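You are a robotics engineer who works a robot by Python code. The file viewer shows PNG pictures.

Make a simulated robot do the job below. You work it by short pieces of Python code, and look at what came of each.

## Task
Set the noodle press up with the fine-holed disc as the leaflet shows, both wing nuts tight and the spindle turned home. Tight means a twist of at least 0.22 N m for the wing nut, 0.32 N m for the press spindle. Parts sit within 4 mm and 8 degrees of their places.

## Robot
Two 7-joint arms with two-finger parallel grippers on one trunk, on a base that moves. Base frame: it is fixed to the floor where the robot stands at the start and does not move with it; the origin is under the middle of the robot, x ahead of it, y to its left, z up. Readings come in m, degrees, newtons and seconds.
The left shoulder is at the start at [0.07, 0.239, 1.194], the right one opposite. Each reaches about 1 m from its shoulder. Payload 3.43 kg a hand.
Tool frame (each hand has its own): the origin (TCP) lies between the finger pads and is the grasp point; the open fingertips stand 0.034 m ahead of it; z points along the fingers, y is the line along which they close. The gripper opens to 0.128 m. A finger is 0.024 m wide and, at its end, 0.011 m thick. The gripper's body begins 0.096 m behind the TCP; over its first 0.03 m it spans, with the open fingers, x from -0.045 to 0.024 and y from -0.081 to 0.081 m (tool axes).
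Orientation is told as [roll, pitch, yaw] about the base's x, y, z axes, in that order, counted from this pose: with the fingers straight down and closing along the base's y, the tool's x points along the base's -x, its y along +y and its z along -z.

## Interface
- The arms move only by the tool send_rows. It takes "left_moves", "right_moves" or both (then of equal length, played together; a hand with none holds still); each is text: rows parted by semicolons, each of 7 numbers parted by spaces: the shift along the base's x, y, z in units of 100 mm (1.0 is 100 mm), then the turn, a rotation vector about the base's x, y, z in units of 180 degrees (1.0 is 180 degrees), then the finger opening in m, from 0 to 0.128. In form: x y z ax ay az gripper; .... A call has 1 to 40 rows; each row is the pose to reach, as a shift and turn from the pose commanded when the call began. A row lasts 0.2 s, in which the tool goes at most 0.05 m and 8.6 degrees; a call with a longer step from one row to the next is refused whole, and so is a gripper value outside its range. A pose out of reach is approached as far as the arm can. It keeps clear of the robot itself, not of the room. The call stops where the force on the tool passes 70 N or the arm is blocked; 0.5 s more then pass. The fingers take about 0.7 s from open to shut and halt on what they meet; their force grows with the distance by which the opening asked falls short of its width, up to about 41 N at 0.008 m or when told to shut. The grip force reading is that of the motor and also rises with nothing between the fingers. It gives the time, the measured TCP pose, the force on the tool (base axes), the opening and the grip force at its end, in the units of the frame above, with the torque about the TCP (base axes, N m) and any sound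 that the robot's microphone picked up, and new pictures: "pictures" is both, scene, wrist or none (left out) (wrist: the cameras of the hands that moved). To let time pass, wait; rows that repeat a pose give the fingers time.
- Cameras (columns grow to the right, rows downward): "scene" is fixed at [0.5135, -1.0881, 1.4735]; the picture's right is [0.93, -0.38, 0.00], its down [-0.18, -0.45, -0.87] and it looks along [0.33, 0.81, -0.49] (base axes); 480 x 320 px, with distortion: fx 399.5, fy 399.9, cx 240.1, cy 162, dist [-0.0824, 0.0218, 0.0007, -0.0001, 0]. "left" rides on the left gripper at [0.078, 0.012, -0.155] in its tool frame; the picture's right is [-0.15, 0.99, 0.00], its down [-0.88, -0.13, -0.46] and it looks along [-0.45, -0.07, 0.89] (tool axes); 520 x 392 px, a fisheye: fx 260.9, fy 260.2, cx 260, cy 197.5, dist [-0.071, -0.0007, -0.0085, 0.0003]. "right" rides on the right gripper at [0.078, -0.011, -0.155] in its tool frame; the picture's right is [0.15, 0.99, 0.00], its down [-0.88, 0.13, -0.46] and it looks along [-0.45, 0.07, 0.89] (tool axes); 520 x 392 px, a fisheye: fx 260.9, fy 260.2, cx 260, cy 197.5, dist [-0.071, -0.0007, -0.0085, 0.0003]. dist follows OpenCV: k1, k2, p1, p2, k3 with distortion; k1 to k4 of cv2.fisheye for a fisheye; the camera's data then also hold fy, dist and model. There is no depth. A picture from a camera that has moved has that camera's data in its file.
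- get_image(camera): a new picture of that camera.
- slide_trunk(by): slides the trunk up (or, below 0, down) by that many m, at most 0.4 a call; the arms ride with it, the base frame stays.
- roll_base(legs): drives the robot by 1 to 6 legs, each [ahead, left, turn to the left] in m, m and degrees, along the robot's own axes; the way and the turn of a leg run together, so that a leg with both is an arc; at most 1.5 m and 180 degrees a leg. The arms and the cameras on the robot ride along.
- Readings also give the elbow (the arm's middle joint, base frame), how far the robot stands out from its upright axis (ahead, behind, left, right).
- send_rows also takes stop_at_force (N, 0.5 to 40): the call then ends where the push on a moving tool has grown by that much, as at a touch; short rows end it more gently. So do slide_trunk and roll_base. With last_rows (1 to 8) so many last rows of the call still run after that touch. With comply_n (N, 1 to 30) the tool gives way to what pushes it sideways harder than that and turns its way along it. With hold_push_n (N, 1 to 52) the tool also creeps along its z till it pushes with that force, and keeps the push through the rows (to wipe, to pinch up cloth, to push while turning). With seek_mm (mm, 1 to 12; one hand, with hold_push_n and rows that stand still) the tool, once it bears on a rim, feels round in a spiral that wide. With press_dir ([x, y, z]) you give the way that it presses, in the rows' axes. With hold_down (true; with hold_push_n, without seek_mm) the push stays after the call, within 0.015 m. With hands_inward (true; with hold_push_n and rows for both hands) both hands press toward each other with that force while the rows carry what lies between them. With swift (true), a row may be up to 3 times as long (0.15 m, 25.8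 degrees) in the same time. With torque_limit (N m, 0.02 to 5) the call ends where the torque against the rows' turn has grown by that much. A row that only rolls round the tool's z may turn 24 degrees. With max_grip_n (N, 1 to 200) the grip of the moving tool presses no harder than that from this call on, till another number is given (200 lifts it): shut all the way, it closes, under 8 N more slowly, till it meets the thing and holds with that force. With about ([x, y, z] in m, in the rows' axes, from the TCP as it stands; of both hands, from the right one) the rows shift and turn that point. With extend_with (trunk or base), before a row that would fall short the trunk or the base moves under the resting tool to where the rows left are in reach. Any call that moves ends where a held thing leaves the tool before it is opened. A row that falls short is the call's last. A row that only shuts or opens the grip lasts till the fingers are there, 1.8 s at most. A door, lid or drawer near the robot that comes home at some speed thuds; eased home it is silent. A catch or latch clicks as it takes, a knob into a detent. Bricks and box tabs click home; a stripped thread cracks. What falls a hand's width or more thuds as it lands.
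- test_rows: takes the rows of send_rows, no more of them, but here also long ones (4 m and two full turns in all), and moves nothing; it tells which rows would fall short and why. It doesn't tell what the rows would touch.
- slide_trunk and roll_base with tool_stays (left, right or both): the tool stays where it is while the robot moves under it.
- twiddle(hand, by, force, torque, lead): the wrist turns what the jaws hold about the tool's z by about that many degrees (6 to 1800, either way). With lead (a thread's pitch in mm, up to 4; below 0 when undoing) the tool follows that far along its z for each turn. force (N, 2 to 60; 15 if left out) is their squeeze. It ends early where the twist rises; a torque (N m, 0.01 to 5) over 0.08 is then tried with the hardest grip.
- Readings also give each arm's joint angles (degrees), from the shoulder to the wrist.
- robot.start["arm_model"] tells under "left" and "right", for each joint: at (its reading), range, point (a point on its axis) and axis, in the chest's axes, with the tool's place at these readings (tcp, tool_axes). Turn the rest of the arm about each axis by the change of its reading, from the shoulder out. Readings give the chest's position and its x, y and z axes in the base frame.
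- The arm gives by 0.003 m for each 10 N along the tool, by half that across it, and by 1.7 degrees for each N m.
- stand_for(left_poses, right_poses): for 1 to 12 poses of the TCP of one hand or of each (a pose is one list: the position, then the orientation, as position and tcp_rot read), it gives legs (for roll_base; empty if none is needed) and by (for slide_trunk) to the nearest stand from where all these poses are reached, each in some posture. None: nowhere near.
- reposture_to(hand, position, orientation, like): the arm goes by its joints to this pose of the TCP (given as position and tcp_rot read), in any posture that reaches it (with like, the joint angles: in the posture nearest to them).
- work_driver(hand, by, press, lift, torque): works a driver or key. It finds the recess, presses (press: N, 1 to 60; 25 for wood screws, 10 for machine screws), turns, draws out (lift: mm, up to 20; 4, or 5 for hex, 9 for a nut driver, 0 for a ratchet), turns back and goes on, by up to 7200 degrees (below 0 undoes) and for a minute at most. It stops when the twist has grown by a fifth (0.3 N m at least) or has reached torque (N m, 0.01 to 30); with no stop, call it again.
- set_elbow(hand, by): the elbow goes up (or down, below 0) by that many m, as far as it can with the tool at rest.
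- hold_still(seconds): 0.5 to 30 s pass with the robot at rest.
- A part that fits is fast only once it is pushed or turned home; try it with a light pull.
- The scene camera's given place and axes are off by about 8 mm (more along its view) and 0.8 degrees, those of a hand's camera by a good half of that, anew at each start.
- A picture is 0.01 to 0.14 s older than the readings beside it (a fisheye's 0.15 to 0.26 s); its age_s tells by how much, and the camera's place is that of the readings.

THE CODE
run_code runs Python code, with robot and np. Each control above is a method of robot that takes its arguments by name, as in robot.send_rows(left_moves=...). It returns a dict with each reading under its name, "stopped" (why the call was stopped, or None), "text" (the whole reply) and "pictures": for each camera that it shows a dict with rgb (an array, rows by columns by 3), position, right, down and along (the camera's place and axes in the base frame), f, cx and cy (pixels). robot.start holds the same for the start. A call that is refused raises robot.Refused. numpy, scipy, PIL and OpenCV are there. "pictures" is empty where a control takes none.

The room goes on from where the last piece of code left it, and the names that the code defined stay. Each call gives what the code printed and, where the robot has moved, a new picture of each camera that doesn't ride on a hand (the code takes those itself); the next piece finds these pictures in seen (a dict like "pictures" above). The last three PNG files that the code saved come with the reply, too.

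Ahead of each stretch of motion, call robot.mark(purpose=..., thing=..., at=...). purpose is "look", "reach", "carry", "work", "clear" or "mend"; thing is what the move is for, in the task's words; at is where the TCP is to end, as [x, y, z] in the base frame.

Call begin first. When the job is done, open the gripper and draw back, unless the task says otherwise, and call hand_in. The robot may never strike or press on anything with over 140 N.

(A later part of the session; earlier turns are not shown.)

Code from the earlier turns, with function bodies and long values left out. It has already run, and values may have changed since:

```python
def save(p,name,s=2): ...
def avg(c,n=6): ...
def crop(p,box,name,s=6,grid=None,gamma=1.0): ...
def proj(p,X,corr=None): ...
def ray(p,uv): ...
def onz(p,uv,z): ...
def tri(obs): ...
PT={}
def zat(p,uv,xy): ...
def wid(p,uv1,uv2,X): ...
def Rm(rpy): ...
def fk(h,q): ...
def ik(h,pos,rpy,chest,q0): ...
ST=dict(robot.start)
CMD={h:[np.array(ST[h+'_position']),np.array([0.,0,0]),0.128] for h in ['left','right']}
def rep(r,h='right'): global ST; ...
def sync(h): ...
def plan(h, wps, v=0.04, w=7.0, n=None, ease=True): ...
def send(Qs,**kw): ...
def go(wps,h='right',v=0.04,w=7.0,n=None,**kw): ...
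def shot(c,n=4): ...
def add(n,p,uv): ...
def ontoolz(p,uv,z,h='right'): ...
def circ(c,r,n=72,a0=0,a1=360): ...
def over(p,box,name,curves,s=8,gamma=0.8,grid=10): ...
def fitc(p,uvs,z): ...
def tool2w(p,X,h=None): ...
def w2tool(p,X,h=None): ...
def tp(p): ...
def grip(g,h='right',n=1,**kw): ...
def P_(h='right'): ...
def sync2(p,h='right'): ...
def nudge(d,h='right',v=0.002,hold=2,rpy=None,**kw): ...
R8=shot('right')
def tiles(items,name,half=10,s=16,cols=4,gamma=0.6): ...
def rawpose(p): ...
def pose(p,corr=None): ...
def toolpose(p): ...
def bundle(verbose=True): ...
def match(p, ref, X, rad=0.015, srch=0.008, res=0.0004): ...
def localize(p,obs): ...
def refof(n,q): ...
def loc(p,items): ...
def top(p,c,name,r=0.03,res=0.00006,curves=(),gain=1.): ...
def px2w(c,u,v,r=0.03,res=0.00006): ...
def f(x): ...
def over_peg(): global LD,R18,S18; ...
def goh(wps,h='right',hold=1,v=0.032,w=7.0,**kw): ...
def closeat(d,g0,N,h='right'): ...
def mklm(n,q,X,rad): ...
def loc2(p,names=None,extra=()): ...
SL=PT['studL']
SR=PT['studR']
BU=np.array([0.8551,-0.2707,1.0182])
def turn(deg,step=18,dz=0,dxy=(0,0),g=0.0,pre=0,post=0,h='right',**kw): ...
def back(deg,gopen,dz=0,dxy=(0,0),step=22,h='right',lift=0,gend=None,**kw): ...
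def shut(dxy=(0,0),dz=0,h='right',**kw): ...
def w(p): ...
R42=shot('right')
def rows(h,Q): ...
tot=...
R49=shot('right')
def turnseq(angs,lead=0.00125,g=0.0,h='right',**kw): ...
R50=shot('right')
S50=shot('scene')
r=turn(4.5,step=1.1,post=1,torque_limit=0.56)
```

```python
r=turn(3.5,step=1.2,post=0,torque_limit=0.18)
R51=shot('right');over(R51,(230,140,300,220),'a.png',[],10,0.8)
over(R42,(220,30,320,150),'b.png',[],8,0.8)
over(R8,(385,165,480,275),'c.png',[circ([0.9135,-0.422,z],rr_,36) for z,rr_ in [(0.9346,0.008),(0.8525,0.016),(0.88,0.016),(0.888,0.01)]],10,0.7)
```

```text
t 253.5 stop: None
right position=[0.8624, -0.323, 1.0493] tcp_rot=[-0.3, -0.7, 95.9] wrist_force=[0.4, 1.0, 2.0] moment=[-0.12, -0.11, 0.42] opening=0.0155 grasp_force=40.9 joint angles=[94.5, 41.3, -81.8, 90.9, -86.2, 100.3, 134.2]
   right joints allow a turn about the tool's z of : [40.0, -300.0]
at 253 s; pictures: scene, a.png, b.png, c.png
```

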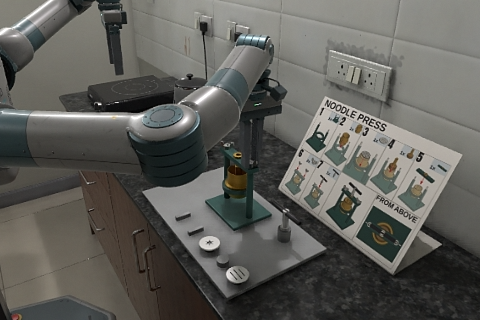

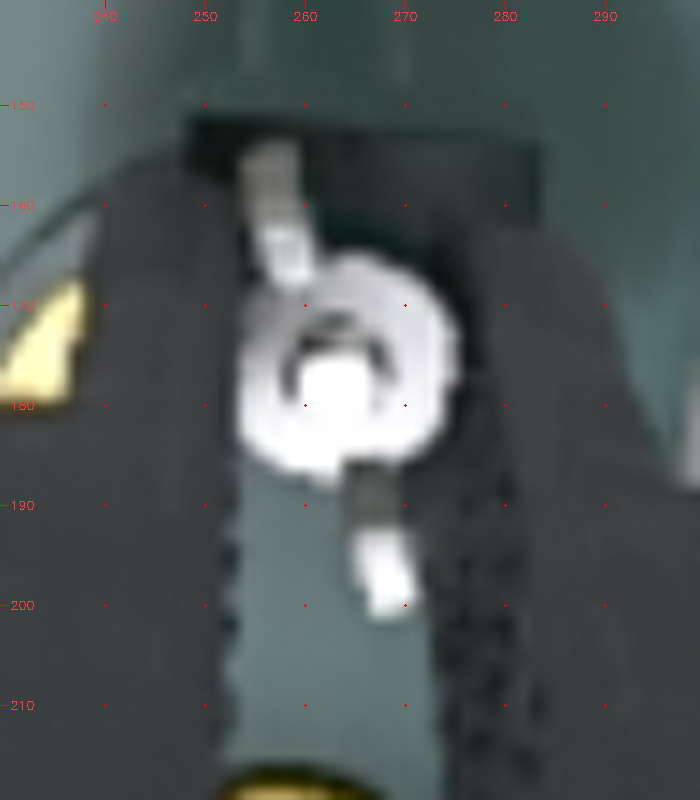

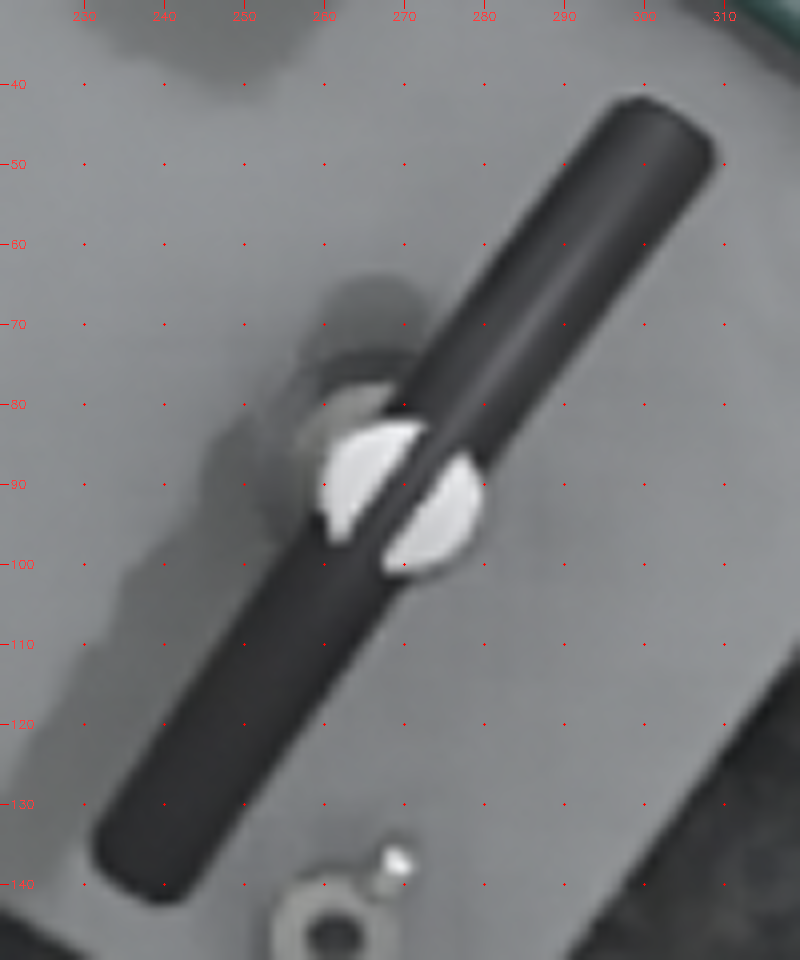

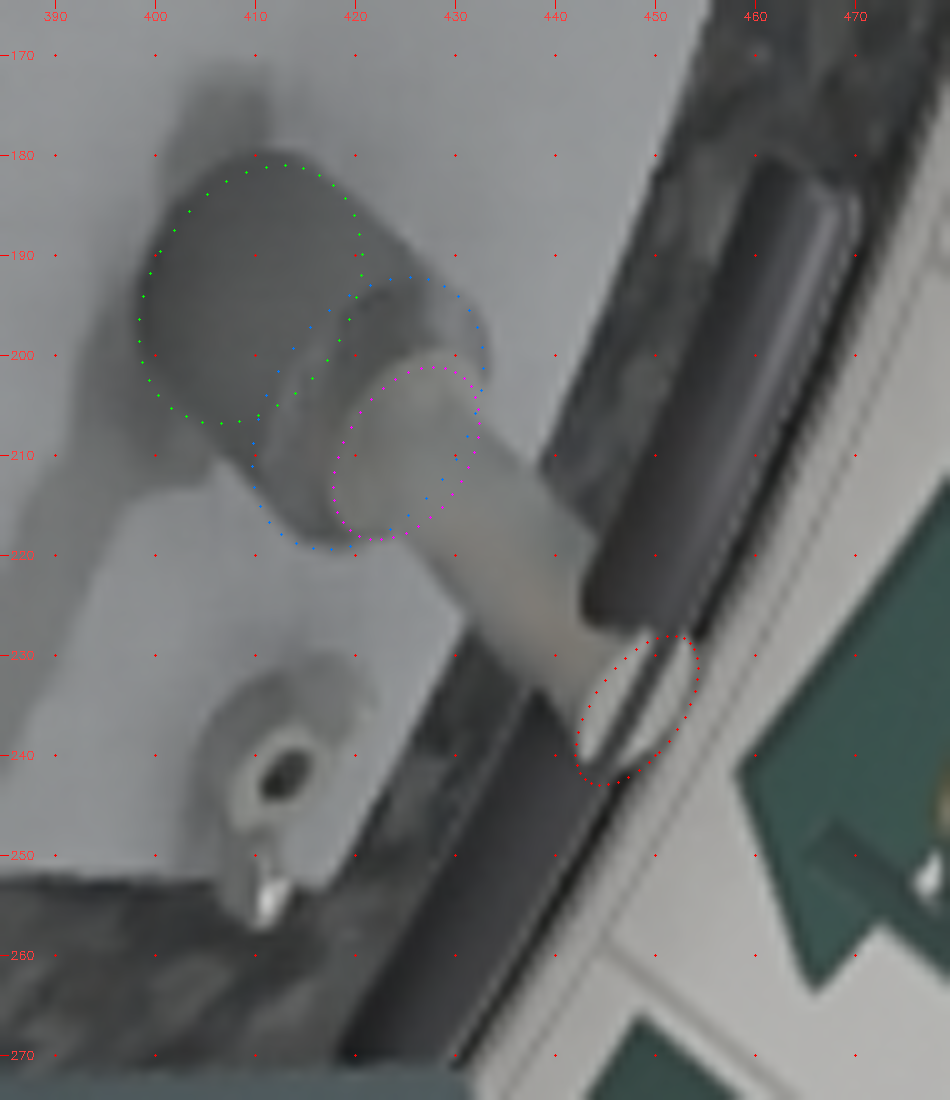

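```python
robot.mark(purpose='clear',thing='second wing nut',at=[SR[0],SR[1],1.10])
CMD['right']=[np.array([0.8642,-0.3243,1.0488]),np.array([0.,-0.3,-265.0]),0.0]
r=grip(0.034)
SP=np.array([0.9136,-0.4221,0.9346])
a=onz(R42,(303.3,45),0.929)-onz(R42,(236.3,139),0.929);hy=np.degrees(np.arctan2(a[1],a[0]))-180;print(hy,np.linalg.norm(a))
CMD['right'][1][2]=ST['right_tcp_rot'][2]-360
robot.mark(purpose='reach',thing='press spindle',at=[SP[0],SP[1],0.944])
wp=[([0.8645,-0.325,1.095],[0,0,-264],None),([0.89,-0.375,1.10],[0,0,-180],0.038),([SP[0],SP[1],1.05],[0,0,-105],None),([SP[0],SP[1],0.995],[0,0,hy],None),([SP[0],SP[1],0.944],None,None)]
Q=plan('right',wp,0.028,7.5);t=robot.test_rows(right_moves=rows('right',Q))['text'];print(len(Q),t)
if 'every row' in t:
    r=goh(wp,v=0.028,w=7.5,hold=1)
    R52=shot('right');print(tp(R52))
    over(R52,(210,90,320,270),'a.png',[circ(SP,0.008,36),tool2w(R52,[[x,0,0.0095] for x in np.arange(-.05,.051,.01)])],6)
```

```text
t 254.2 stop: None
right position=[0.8633, -0.3219, 1.0476] tcp_rot=[-0.2, -0.7, 95.0] wrist_force=[-0.3, 0.2, -0.8] moment=[0.01, -0.01, 0.03] opening=0.0335 grasp_force=0.0 joint angles=[94.5, 41.3, -81.8, 90.8, -86.2, 100.3, 135.0]
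   left_mean force : [0.08, 0.05, 0.06]
   right_mean force : [0.11, 0.25, 1.06]
   right joints allow a turn about the tool's z of : [40.0, -300.0]
-78.75480299187049 0.09767948409100442
30 every row is in reach
t 260.9 stop: None
right position=[0.914, -0.421, 0.9436] tcp_rot=[-0.5, -0.3, -78.9] wrist_force=[0.8, -0.3, 0.7] moment=[0.0, -0.03, 0.02] opening=0.0368 grasp_force=0.0 joint angles=[88.3, 44.2, -87.5, 77.1, -91.7, 91.3, -68.4]
   right joints allow a turn about the tool's z of : [240.0, -100.0]
(array([ 0.9135, -0.4228,  0.9444]), array([ -0.455 ,  -0.3438, -78.9426]))
at 261 s; pictures: scene, a.png
```

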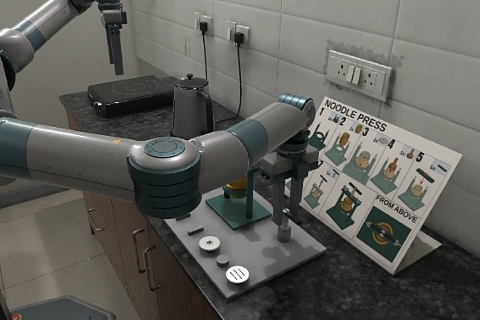

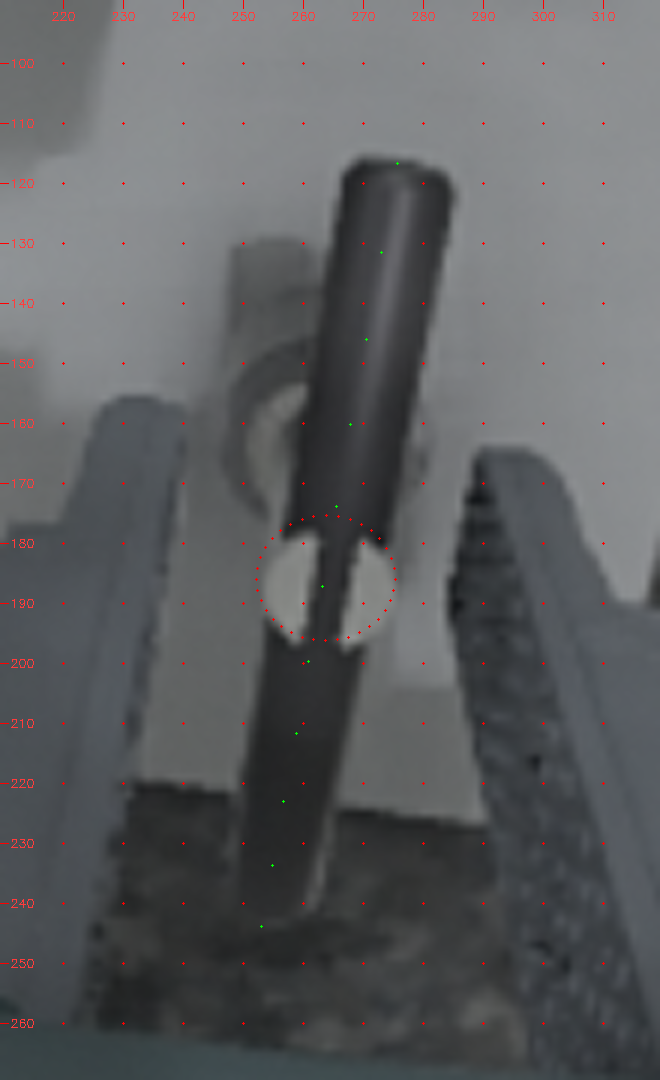

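```python
CMD['right'][1]=np.array([-0.45,-0.33,-78.9])
send({'right':np.array([np.r_[P_()+[0.0007,0,0],0,0,-78.8,0.026]])});r=grip(0.0)
R53=shot('right');spz=(tp(R53)[0][2]+ST['right_position'][2])/2-SP[2];print(spz)
robot.mark(purpose='carry',thing='press spindle into the crossbar',at=[BU[0],BU[1],1.09])
if 0.012<ST['right_opening']<0.019:
    r=nudge([0,0,0.04],v=0.005,hold=0,stop_at_force=10)
    if not r['stopped']:
        p=P_()
        wp=[([p[0],p[1]+0.002,1.06],[0,0,-62],None),([0.895,-0.375,1.145],[0,0,-25],None),([0.862,-0.29,1.155],[0,0,12],None),([BU[0],BU[1],1.148],[0,0,20],None),([BU[0],BU[1],1.127],None,None)]
        Q=plan('right',wp,0.028,7.5);t=robot.test_rows(right_moves=rows('right',Q))['text'];print(len(Q),t)
        if 'every row' in t:
            r=goh(wp,v=0.028,w=7.5,hold=2)
            R54=shot('right');S54=shot('scene');print(tp(R54));save(R54,'c.png')
            loc2(R54,['pNL2','star2','tFL2','sL3'])
            over(R54,(190,100,340,250),'a.png',[circ(BU,0.006,24),circ(SL,0.004,24),circ(SR,0.004,24),circ(tool2w(R54,[0,0,spz])[0],0.008,36),circ(BU,0.0125,36),circ(tool2w(R54,[0,0,spz+0.0466])[0],0.01,36)],7)
            over(S54,(205,95,275,185),'b.png',[tool2w(R54,[[0,0,z] for z in np.arange(0.01,0.115,0.005)]),circ(BU,0.006,24)],11,0.7)
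```

```text
t 261.7 stop: None
right position=[0.9141, -0.4221, 0.942] tcp_rot=[0.1, 0.2, -78.7] wrist_force=[1.0, -0.3, 0.5] moment=[0.01, 0.01, -0.01] opening=0.0258 grasp_force=0.1 joint angles=[88.1, 44.5, -87.2, 77.4, -91.6, 90.7, -68.7]
   right joints allow a turn about the tool's z of : [240.0, -100.0]
t 262.6 stop: None
right position=[0.9136, -0.4211, 0.9434] tcp_rot=[0.1, 0.3, -78.7] wrist_force=[1.1, -0.1, 0.2] moment=[0.01, -0.01, 0.0] opening=0.0137 grasp_force=41.4 joint angles=[88.1, 44.6, -87.2, 77.3, -91.5, 90.7, -68.8]
   left_mean force : [0.15, 0.06, 0.04]
   right_mean force : [-0.06, 0.03, -0.04]
   right joints allow a turn about the tool's z of : [240.0, -100.0]
0.008651477375657524
t 264.9 stop: None
right position=[0.9164, -0.4224, 0.9825] tcp_rot=[0.1, 0.3, -78.7] wrist_force=[0.4, -0.1, -0.3] moment=[0.03, 0.01, 0.03] opening=0.0137 grasp_force=41.3 joint angles=[91.2, 44.2, -86.1, 76.7, -90.2, 94.4, -69.1]
   right joints allow a turn about the tool's z of : [240.0, -100.0]
16 every row is in reach
t 268.7 stop: None
right position=[0.8542, -0.2684, 1.1259] tcp_rot=[0.2, 0.2, 20.1] wrist_force=[0.4, 0.2, -1.2] moment=[-0.01, 0.06, -0.01] opening=0.0137 grasp_force=40.3 joint angles=[106.8, 35.1, -89.2, 88.5, -76.3, 100.6, -145.4]
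   left_mean force : [-0.12, -0.21, 0.38]
   right_mean force : [-0.17, 0.3, -0.87]
   right joints allow a turn about the tool's z of : [340.0, -20.0]
(array([ 0.8542, -0.2682,  1.1269]), array([ 0.179 ,  0.2574, 20.1572]))
pNL2 [312.  102.7] 0.97; star2 [228.7  27.2] 0.89; tFL2 [351.1 202.1] 0.99; sL3 [306.9 163.3] 0.91; 
e [0.5 0.1 0.9] [ 0.03  0.   -0.04] res [ 0.1  0.   0.1 -0.2  0.   0.1 -0.1  0.1] (array([ 0.8547, -0.268 ,  1.1278]), array([ 0.2091,  0.2511, 20.1213]))
at 269 s; pictures: scene, c.png, a.png, b.png
```

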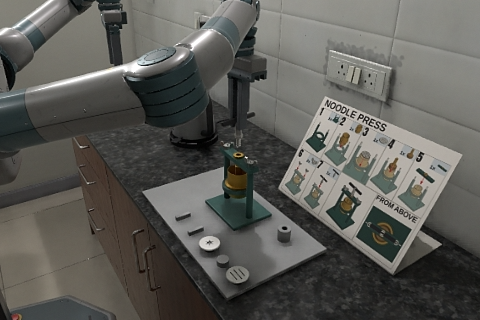

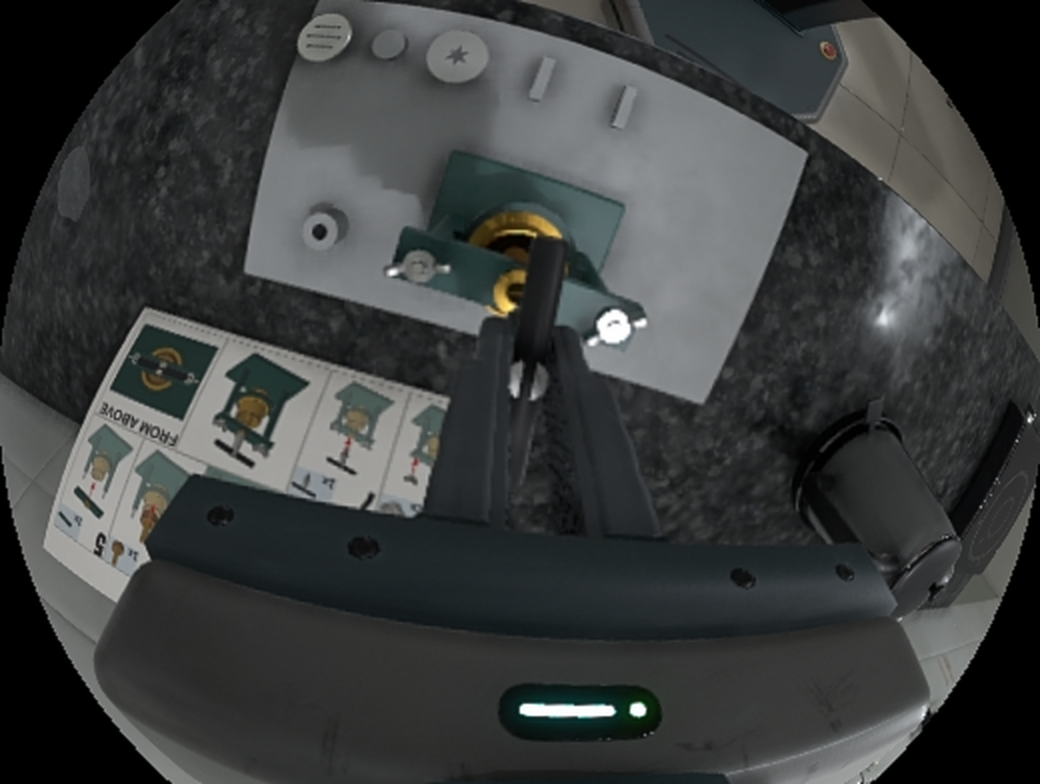

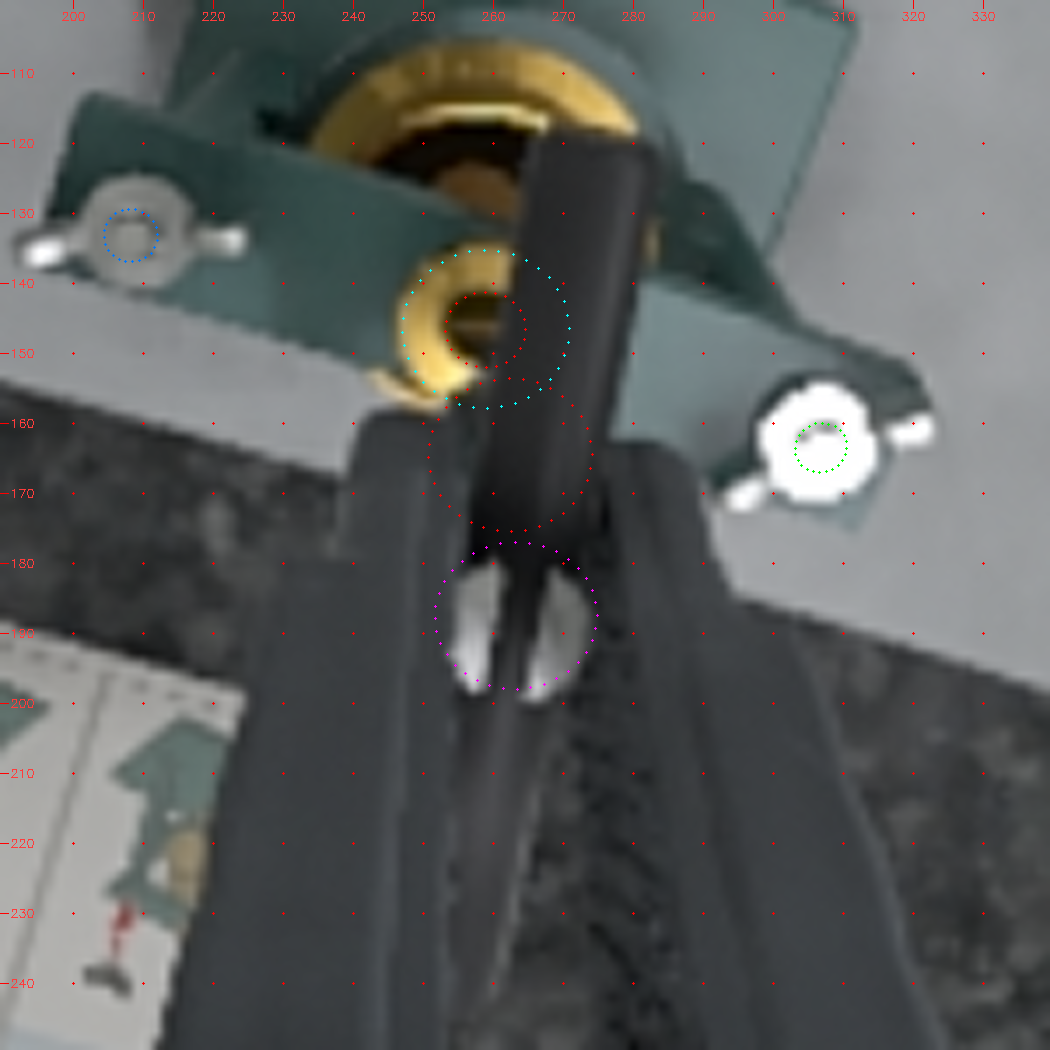

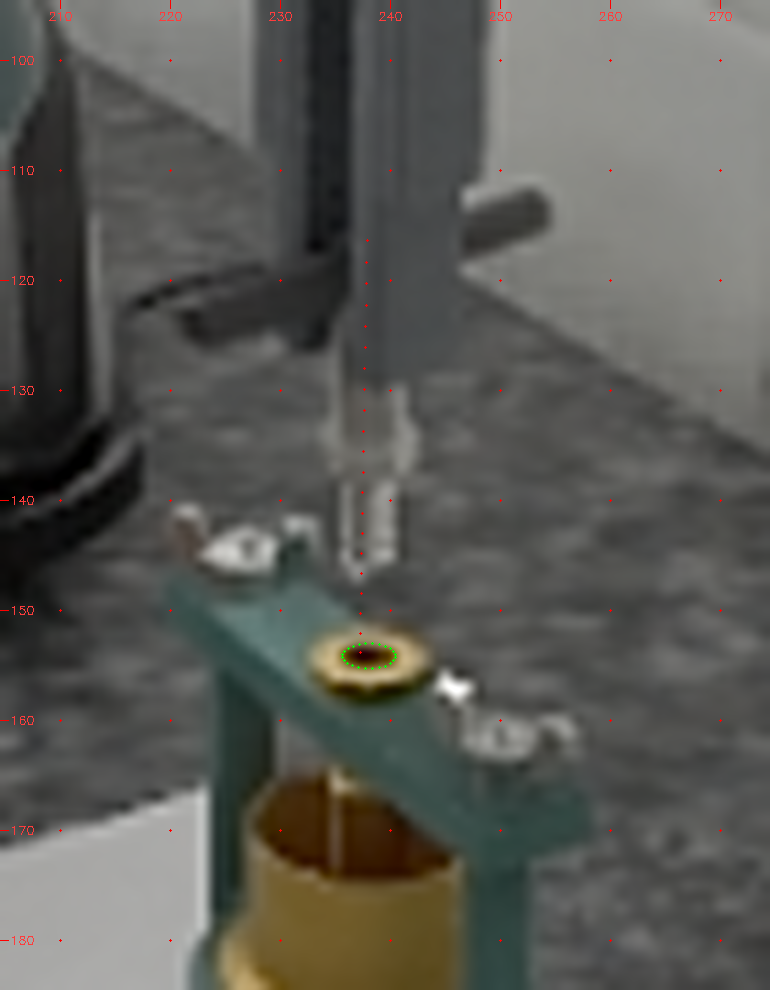

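```python
BU=onz(R54,(258.3,145.9),1.0182);print(BU,onz(S54,(237.8,154.1),1.0182))
ST_=ontoolz(R54,(263,189.3),spz);TIP=[ST_[0],0,0.088];off=BU-tool2w(R54,TIP)[0];print(ST_,off)
for n,X in [('sR4',SR),('pNL4',PT['plateNL']),('star4',PT['star']),('sL4',SL),('tFL4',PT['trayFL'])]: mklm(n,R54,X,.012)
LN4=['sR4','pNL4','star4','sL4','tFL4']
r=nudge([off[0]*.85,off[1]*.85,-0.017],v=0.006,hold=1)
R55=shot('right');S55=shot('scene');loc2(R55,LN4);off=BU-tool2w(R55,TIP)[0];print(off)
over(S55,(215,115,265,175),'b.png',[circ(BU,0.006,24)],14,0.7)
if np.hypot(*off[:2])<0.002:
    p=P_()+[off[0],off[1]-0.0003,0]
    Q=np.array([np.r_[p+[0,0,-z],CMD['right'][1],0] for z in np.r_[0.001,0.003,0.005,np.arange(0.007,0.034,0.0025)]])
    r=send({'right':Q},stop_at_force=6)
    R56=shot('right');S56=shot('scene');loc2(R56,LN4);print(BU-tool2w(R56,TIP)[0])
    over(S56,(215,115,265,175),'c.png',[circ(BU,0.006,24)],14,0.7)
```

```text
[ 0.8547 -0.2716  1.0182] [ 0.8546 -0.2706  1.0182]
[-0.0013  0.0001  0.0087] [-0.0008 -0.0042 -0.0216]
t 269.7 stop: None
right position=[0.855, -0.2728, 1.1098] tcp_rot=[0.2, 0.2, 20.1] wrist_force=[1.0, -0.2, -0.9] moment=[0.0, 0.02, 0.0] opening=0.0137 grasp_force=41.1 joint angles=[105.4, 36.0, -89.5, 89.6, -77.4, 99.5, -145.5]
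   right joints allow a turn about the tool's z of : [330.0, -20.0]
sR4 [209.5 139. ] 0.83; pNL4 [316.8 105.5] 0.99; star4 [230.3  26.1] 0.95; sL4 [313.5 171.6] 0.95; tFL4 [355.6 207.4] 1.0; 
e [-0.8  0.7  1. ] [0.05 0.04 0.01] res [-0.2  0.2  0.1 -0.1  0.2 -0.   0.1 -0.1  0.   0. ] (array([ 0.8547, -0.2727,  1.1104]), array([ 0.131 ,  0.2193, 20.1237]))
[-0.0008  0.0006 -0.0042]
t 272.4 stop: stopped in row 11 (right hand): the force on the tool changed by as much as was asked; the commanded pose now lies on the row's line, as far along as the tool got
right position=[0.8525, -0.2717, 1.0946] tcp_rot=[0.1, 0.3, 20.1] wrist_force=[-0.5, 0.7, 0.1] moment=[-0.04, 0.02, 0.0] opening=0.0137 grasp_force=40.9 joint angles=[104.8, 36.3, -90.8, 90.7, -77.8, 97.8, -145.1]
   right joints allow a turn about the tool's z of : [330.0, -20.0]
   stopped in row 11 (right hand) : the force on the tool changed by as much as was asked; the commanded pose now lies on the row's line, as far along as the tool got
sR4 [204.6 144.1] 0.92; pNL4 [318.3 107.1] 0.99; star4 [228.6  24.4] 0.94; sL4 [315.4 177.9] 0.94; tFL4 [357.4 212. ] 1.0; 
e [-0.4  0.5 -0.5] [-0.    0.02  0.09] res [ 0.1 -0.  -0.  -0.1 -0.2  0.2 -0.   0.1  0.2 -0.1] (array([ 0.8536, -0.2717,  1.0946]), array([ 0.1026,  0.2949, 20.0906]))
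[ 0.0003 -0.0004  0.0116]
at 272 s; pictures: scene, b.png, c.png
```

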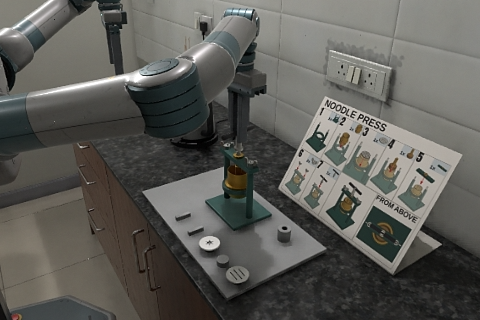

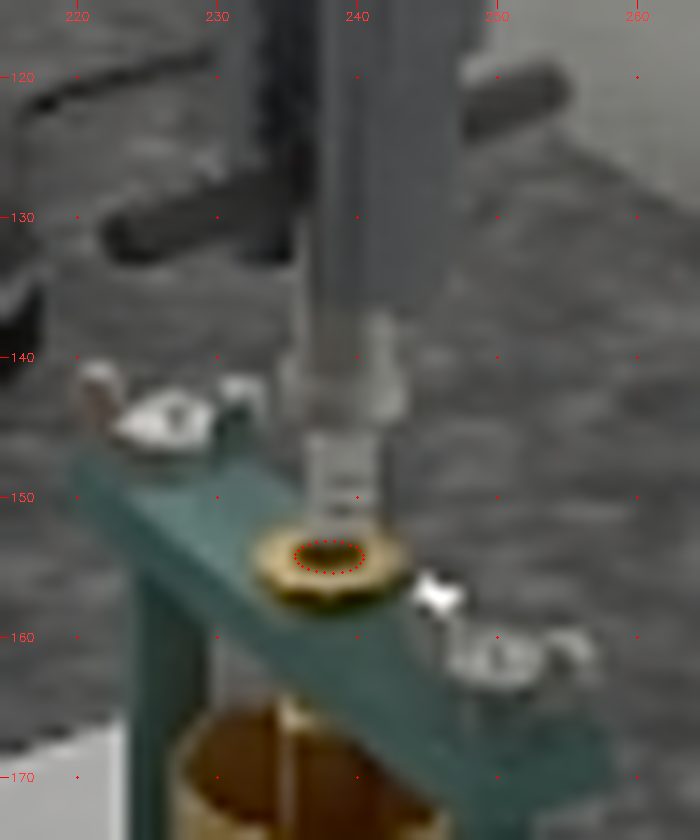

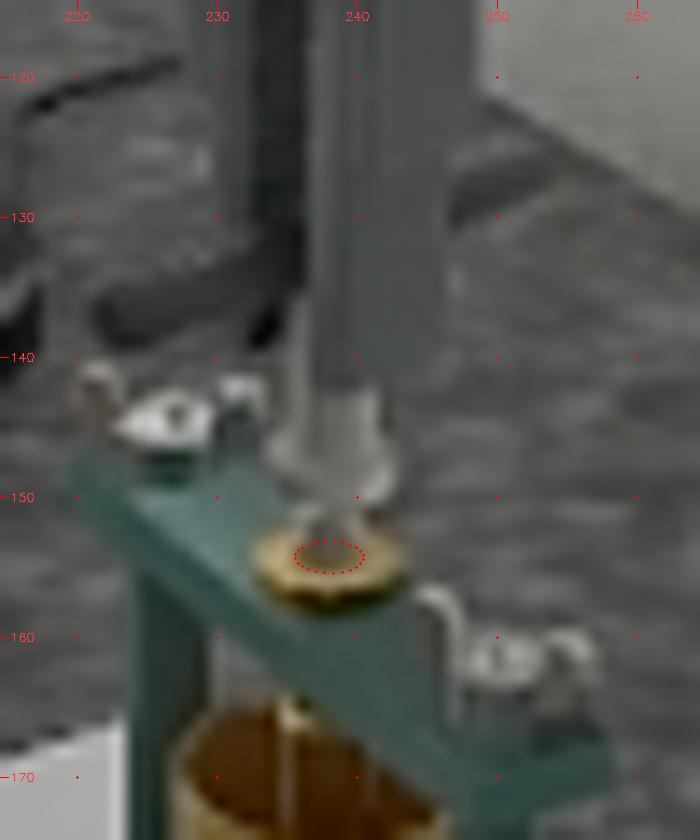

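```python
robot.mark(purpose='work',thing='turn the press spindle home',at=[BU[0],BU[1],1.081])
ec=np.array([0.0012,0.0004,0])
r=turn(300,pre=3,post=0,hold_push_n=5,torque_limit=0.2,about=ec.tolist())
R57=shot('right');S57=shot('scene');print(tp(R57));loc2(R57,LN4)
over(S57,(215,115,265,175),'c.png',[circ(BU,0.006,24)],14,0.7);save(R57,'a.png')
```

```text
t 277.4 stop: None
right position=[0.8543, -0.272, 1.0897] tcp_rot=[0.1, 0.2, 80.2] wrist_force=[-4.2, 0.7, 3.1] moment=[-0.01, -0.04, 0.07] opening=0.0137 grasp_force=41.6 joint angles=[114.9, 34.8, -107.8, 90.6, -69.9, 87.1, 151.7]
   right joints allow a turn about the tool's z of : [20.0, -320.0]
(array([ 0.8535, -0.2715,  1.0914]), array([ 0.1008,  0.1486, 80.1137]))
sR4 [250.7 103.6] 0.66; pNL4 [304.5 164.2] 0.97; star4 [341.5  54.9] 0.96; sL4 [266.1 212.5] 0.41; tFL4 [232.9 251.7] 0.48; 
e [ 0.4 -1.9 -0.3] [-0.04 -0.02  0.1 ] res [ 0.8  0.1 -0.9 -0.2] (array([ 0.8539, -0.2735,  1.091 ]), array([ 0.0706,  0.1888, 80.2166]))
at 277 s; pictures: scene, c.png, a.png
```

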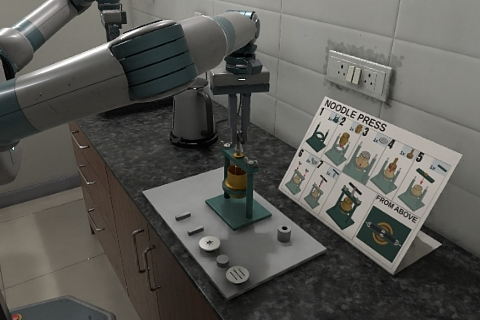

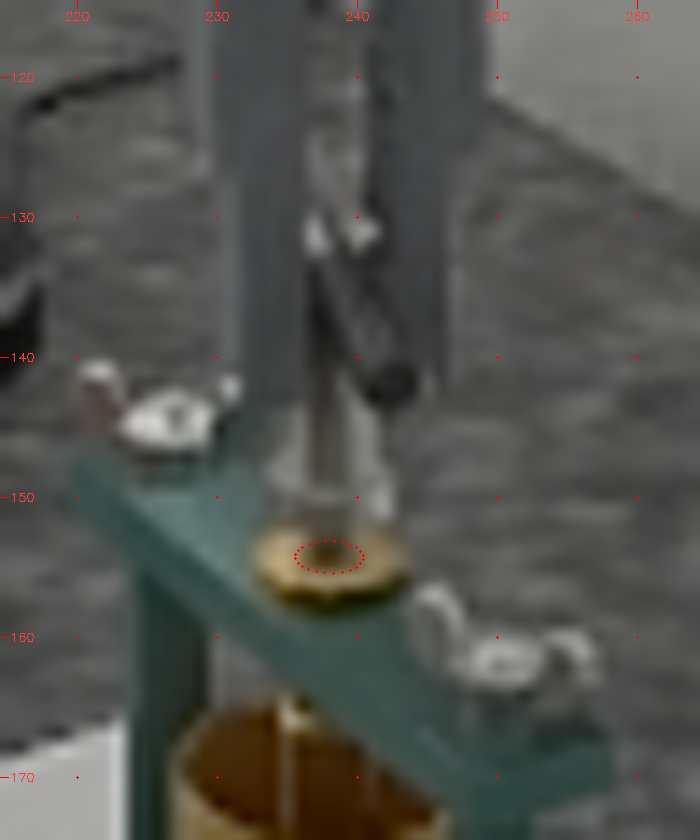

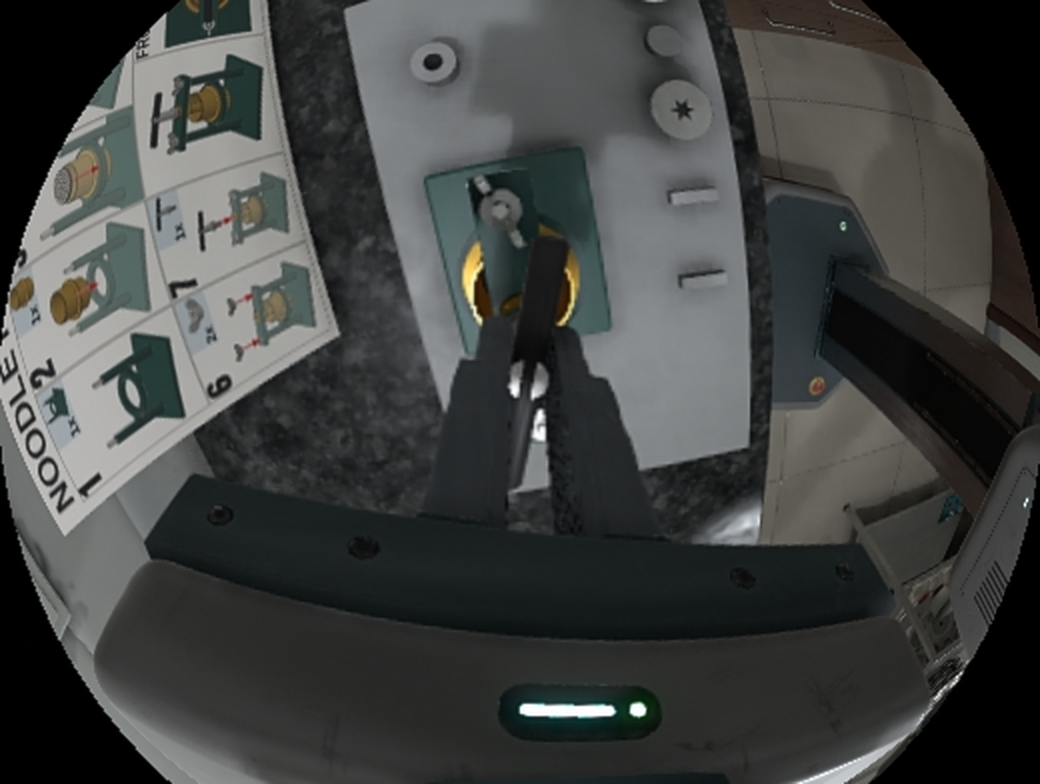

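```python
def wide(g=0.122):
    r=robot.send_rows(right_moves=f'0 0 0 0 0 0 {g}');ST.update({k:v for k,v in r.items() if k!='pictures'});return r
def back2(deg,g=0.122,dz=0,dxy=(0,0)):
    r=wide(g)
    if r['stopped'] or r['right_opening']<g-0.004: rep(r);raise RuntimeError('not open')
    n=int(np.ceil(deg/22+1));sp_=np.ones(n);sp_[0]=sp_[-1]=.5;u=np.cumsum(sp_)/sp_.sum()
    r=robot.send_rows(right_moves='; '.join(f'{dxy[0]*10:.5f} {dxy[1]*10:.5f} {dz*10:.5f} 0 0 {deg*k/180:.5f} {g}' for k in u));rep(r);sync('right');CMD['right'][2]=g;return r
r=back2(180,dz=0.0015,dxy=(-0.0006,0.0013))
R58=shot('right');S58=shot('scene');print(tp(R58));over(R58,(210,90,320,270),'a.png',[tool2w(R58,[[x,0,spz] for x in np.arange(-.05,.051,.01)])],6)
over(S58,(210,115,270,175),'b.png',[],14,0.7)
```

```text
Traceback (most recent call last):
  File "code81", line 9, in <module>
    r=back2(180,dz=0.0015,dxy=(-0.0006,0.0013))
  File "code81", line 8, in back2
    r=robot.send_rows(right_moves='; '.join(f'{dxy[0]*10:.5f} {dxy[1]*10:.5f} {dz*10:.5f} 0 0 {deg*k/180:.5f} {g}' for k in u));rep(r);sync('right');CMD['right'][2]=g;return r
Refused: row 1 steps farther than a row can; nothing moved
at 280 s; pictures: scene
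```

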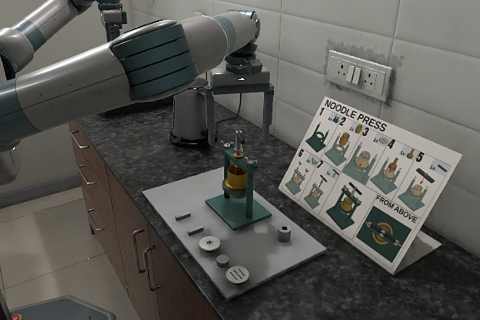

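```python
def back2(deg,g=0.122,dz=0,dxy=(0,0)):
    if ST['right_opening']<g-0.004:
        r=wide(g)
        if r['stopped'] or r['right_opening']<g-0.004: rep(r);raise RuntimeError('not open')
    n=int(np.ceil(deg/22+1));sp_=np.ones(n);sp_[0]=sp_[-1]=.5;u=np.cumsum(sp_)/sp_.sum()
    r=robot.send_rows(right_moves='; '.join(f'{dxy[0]*10*k:.5f} {dxy[1]*10*k:.5f} {dz*10*k:.5f} 0 0 {deg*k/180:.5f} {g}' for k in u));rep(r);sync('right');CMD['right'][2]=g;return r
r=back2(180,dz=0.0015,dxy=(-0.0006,0.0013))
R58=shot('right');S58=shot('scene');print(tp(R58));over(R58,(210,90,320,270),'a.png',[tool2w(R58,[[x,0,spz] for x in np.arange(-.05,.051,.01)])],6)
over(S58,(210,115,270,175),'b.png',[],14,0.7)
```

```text
t 282.2 stop: None
right position=[0.8535, -0.2723, 1.0906] tcp_rot=[0.3, 0.0, -100.0] wrist_force=[0.6, -0.4, 0.3] moment=[-0.02, -0.01, 0.01] opening=0.1222 grasp_force=0.0 joint angles=[105.1, 36.5, -91.6, 91.2, -78.2, 96.9, -24.9]
   right joints allow a turn about the tool's z of : [200.0, -140.0]
(array([ 0.8539, -0.2721,  1.091 ]), array([   0.3163,    0.0915, -100.0044]))
at 282 s; pictures: scene, a.png, b.png
```

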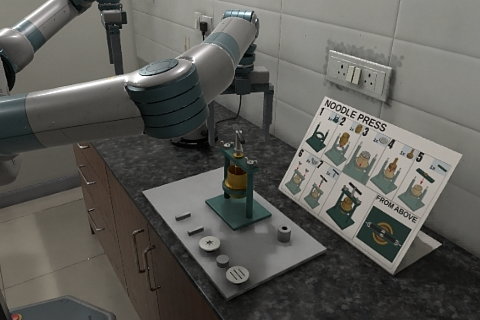

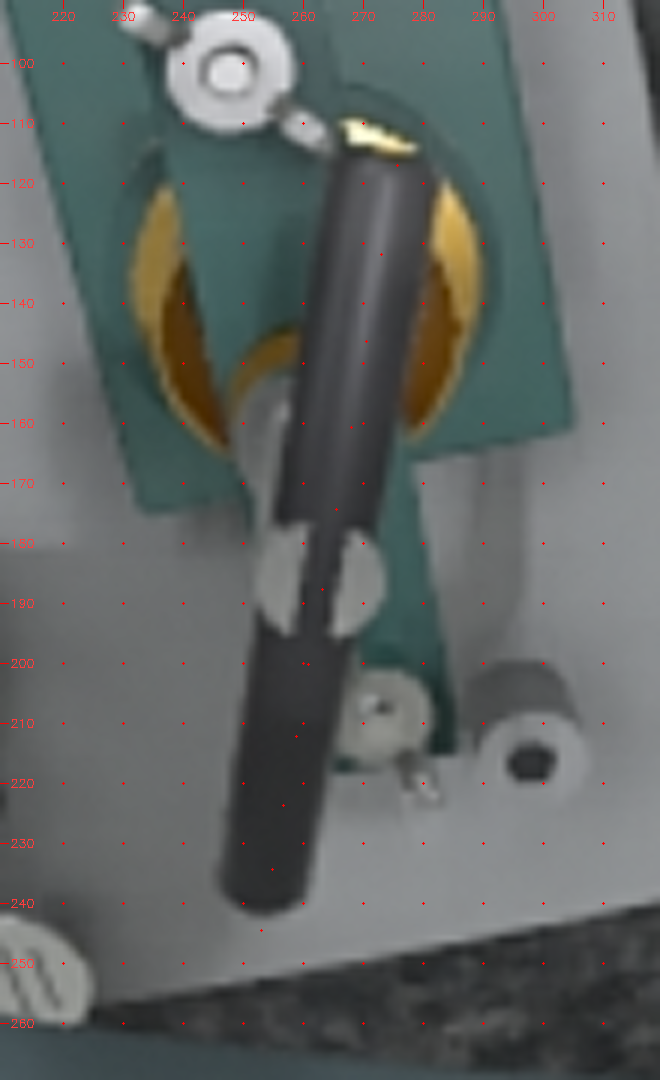

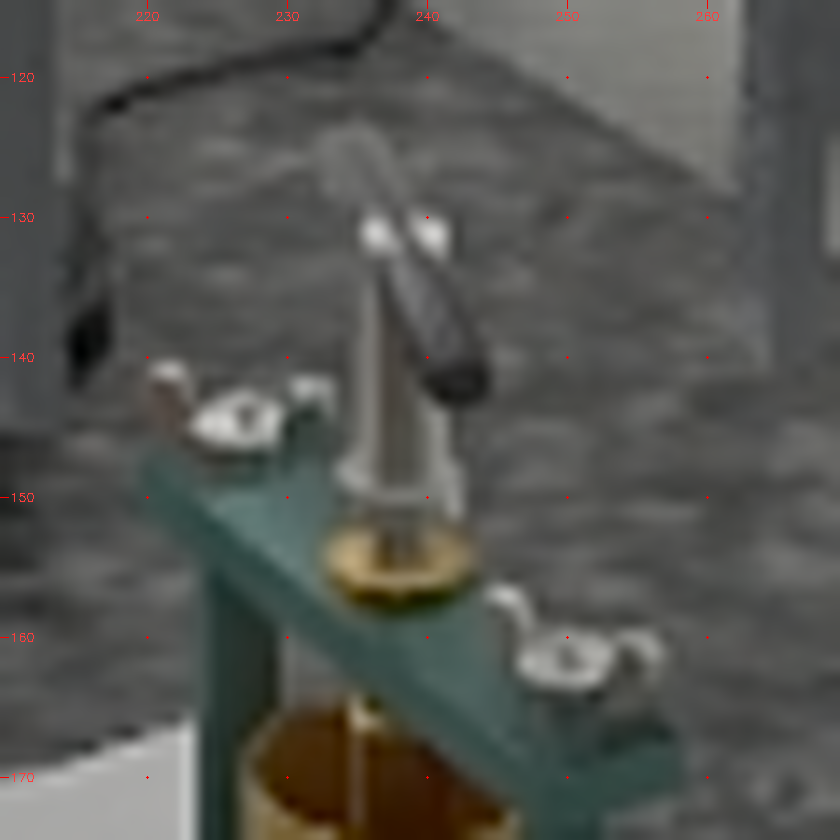

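```python
tot=300
for k in range(3):
    r=shut()
    if ST['right_opening']>0.02: r=shut()
    r=turn(180,step=18,dz=-0.0017,torque_limit=0.2);tot+=180
    if r['stopped'] or abs(r['right_moment'][2])>0.16 or np.linalg.norm(r['right_wrist_force'])>12: break
    r=back2(180,dz=0.0002*r['right_wrist_force'][2],dxy=(0,0.0005 if k==0 else 0))
R59=shot('right');S59=shot('scene');print(tot,tp(R59));over(R59,(210,90,320,270),'a.png',[tool2w(R59,[[x,0,spz] for x in np.arange(-.05,.051,.01)])],6)
over(S59,(210,115,270,175),'b.png',[],14,0.7)
```

```text
t 283.2 stop: None
right position=[0.8531, -0.2727, 1.0906] tcp_rot=[0.3, -0.1, -99.9] wrist_force=[-1.8, -0.2, -0.6] moment=[0.0, 0.01, 0.01] opening=0.0138 grasp_force=41.0 joint angles=[105.1, 36.4, -91.6, 91.0, -78.1, 97.0, -25.1]
   left_mean force : [-0.13, -0.06, -0.01]
   right_mean force : [-0.45, -0.15, 0.24]
   right joints allow a turn about the tool's z of : [200.0, -140.0]
t 286.2 stop: None
right position=[0.8548, -0.2687, 1.0877] tcp_rot=[0.1, -0.1, 80.4] wrist_force=[-0.6, 3.9, -0.2] moment=[0.08, -0.05, 0.07] opening=0.0136 grasp_force=41.0 joint angles=[114.6, 35.0, -107.3, 90.9, -70.0, 87.0, 151.8]
   right joints allow a turn about the tool's z of : [20.0, -320.0]
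t 290.5 stop: None
right position=[0.8554, -0.2716, 1.087] tcp_rot=[0.3, -0.1, -99.8] wrist_force=[0.0, -0.2, -0.7] moment=[-0.01, -0.02, 0.01] opening=0.1217 grasp_force=0.1 joint angles=[104.8, 36.3, -91.5, 91.0, -78.4, 96.8, -25.0]
   right joints allow a turn about the tool's z of : [200.0, -140.0]
t 291.5 stop: None
right position=[0.8541, -0.2716, 1.0878] tcp_rot=[0.1, 0.2, -99.8] wrist_force=[-2.8, -0.1, -0.1] moment=[0.03, 0.01, 0.06] opening=0.014 grasp_force=41.2 joint angles=[104.7, 36.4, -91.4, 91.0, -78.2, 96.8, -25.2]
   left_mean force : [0.06, 0.06, 0.05]
   right_mean force : [-0.92, -0.15, 0.2]
   right joints allow a turn about the tool's z of : [200.0, -140.0]
t 294.3 stop: None
right position=[0.8551, -0.2724, 1.0857] tcp_rot=[0.2, 0.1, 80.2] wrist_force=[1.1, 1.3, -0.3] moment=[0.01, -0.03, 0.06] opening=0.0138 grasp_force=40.8 joint angles=[114.4, 35.0, -107.1, 91.1, -70.4, 87.1, 152.2]
   right joints allow a turn about the tool's z of : [20.0, -320.0]
t 298.0 stop: None
right position=[0.8549, -0.2694, 1.0859] tcp_rot=[0.2, -0.1, -99.8] wrist_force=[0.9, 0.7, 0.3] moment=[0.03, -0.02, 0.05] opening=0.122 grasp_force=0.0 joint angles=[104.4, 36.3, -91.2, 91.2, -78.6, 96.9, -24.8]
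   right joints allow a turn about the tool's z of : [200.0, -140.0]
t 299.1 stop: None
right position=[0.8547, -0.2696, 1.0859] tcp_rot=[0.0, 0.0, -99.9] wrist_force=[-1.1, -0.1, 0.4] moment=[0.08, -0.11, 0.0] opening=0.0139 grasp_force=40.7 joint angles=[104.3, 36.3, -91.1, 91.1, -78.5, 97.0, -25.0]
   left_mean force : [-0.11, -0.01, 0.09]
   right_mean force : [-0.09, -0.2, 0.15]
   right joints allow a turn about the tool's z of : [200.0, -140.0]
t 302.0 stop: None
right position=[0.8537, -0.2717, 1.0841] tcp_rot=[0.1, -0.1, 80.5] wrist_force=[0.4, -1.2, 0.5] moment=[0.02, -0.06, 0.06] opening=0.0139 grasp_force=41.2 joint angles=[113.8, 35.2, -106.5, 91.3, -71.0, 87.4, 152.2]
   right joints allow a turn about the tool's z of : [20.0, -320.0]
t 305.7 stop: None
right position=[0.855, -0.2717, 1.0855] tcp_rot=[0.1, 0.1, -99.6] wrist_force=[0.6, 0.6, -0.3] moment=[0.04, 0.03, -0.04] opening=0.1218 grasp_force=0.0 joint angles=[104.7, 36.5, -91.6, 91.3, -78.3, 96.5, -25.1]
   right joints allow a turn about the tool's z of : [200.0, -140.0]
840 (array([ 0.8536, -0.2727,  1.0871]), array([  0.0742,   0.0832, -99.8259]))
at 306 s; pictures: scene, a.png, b.png
```

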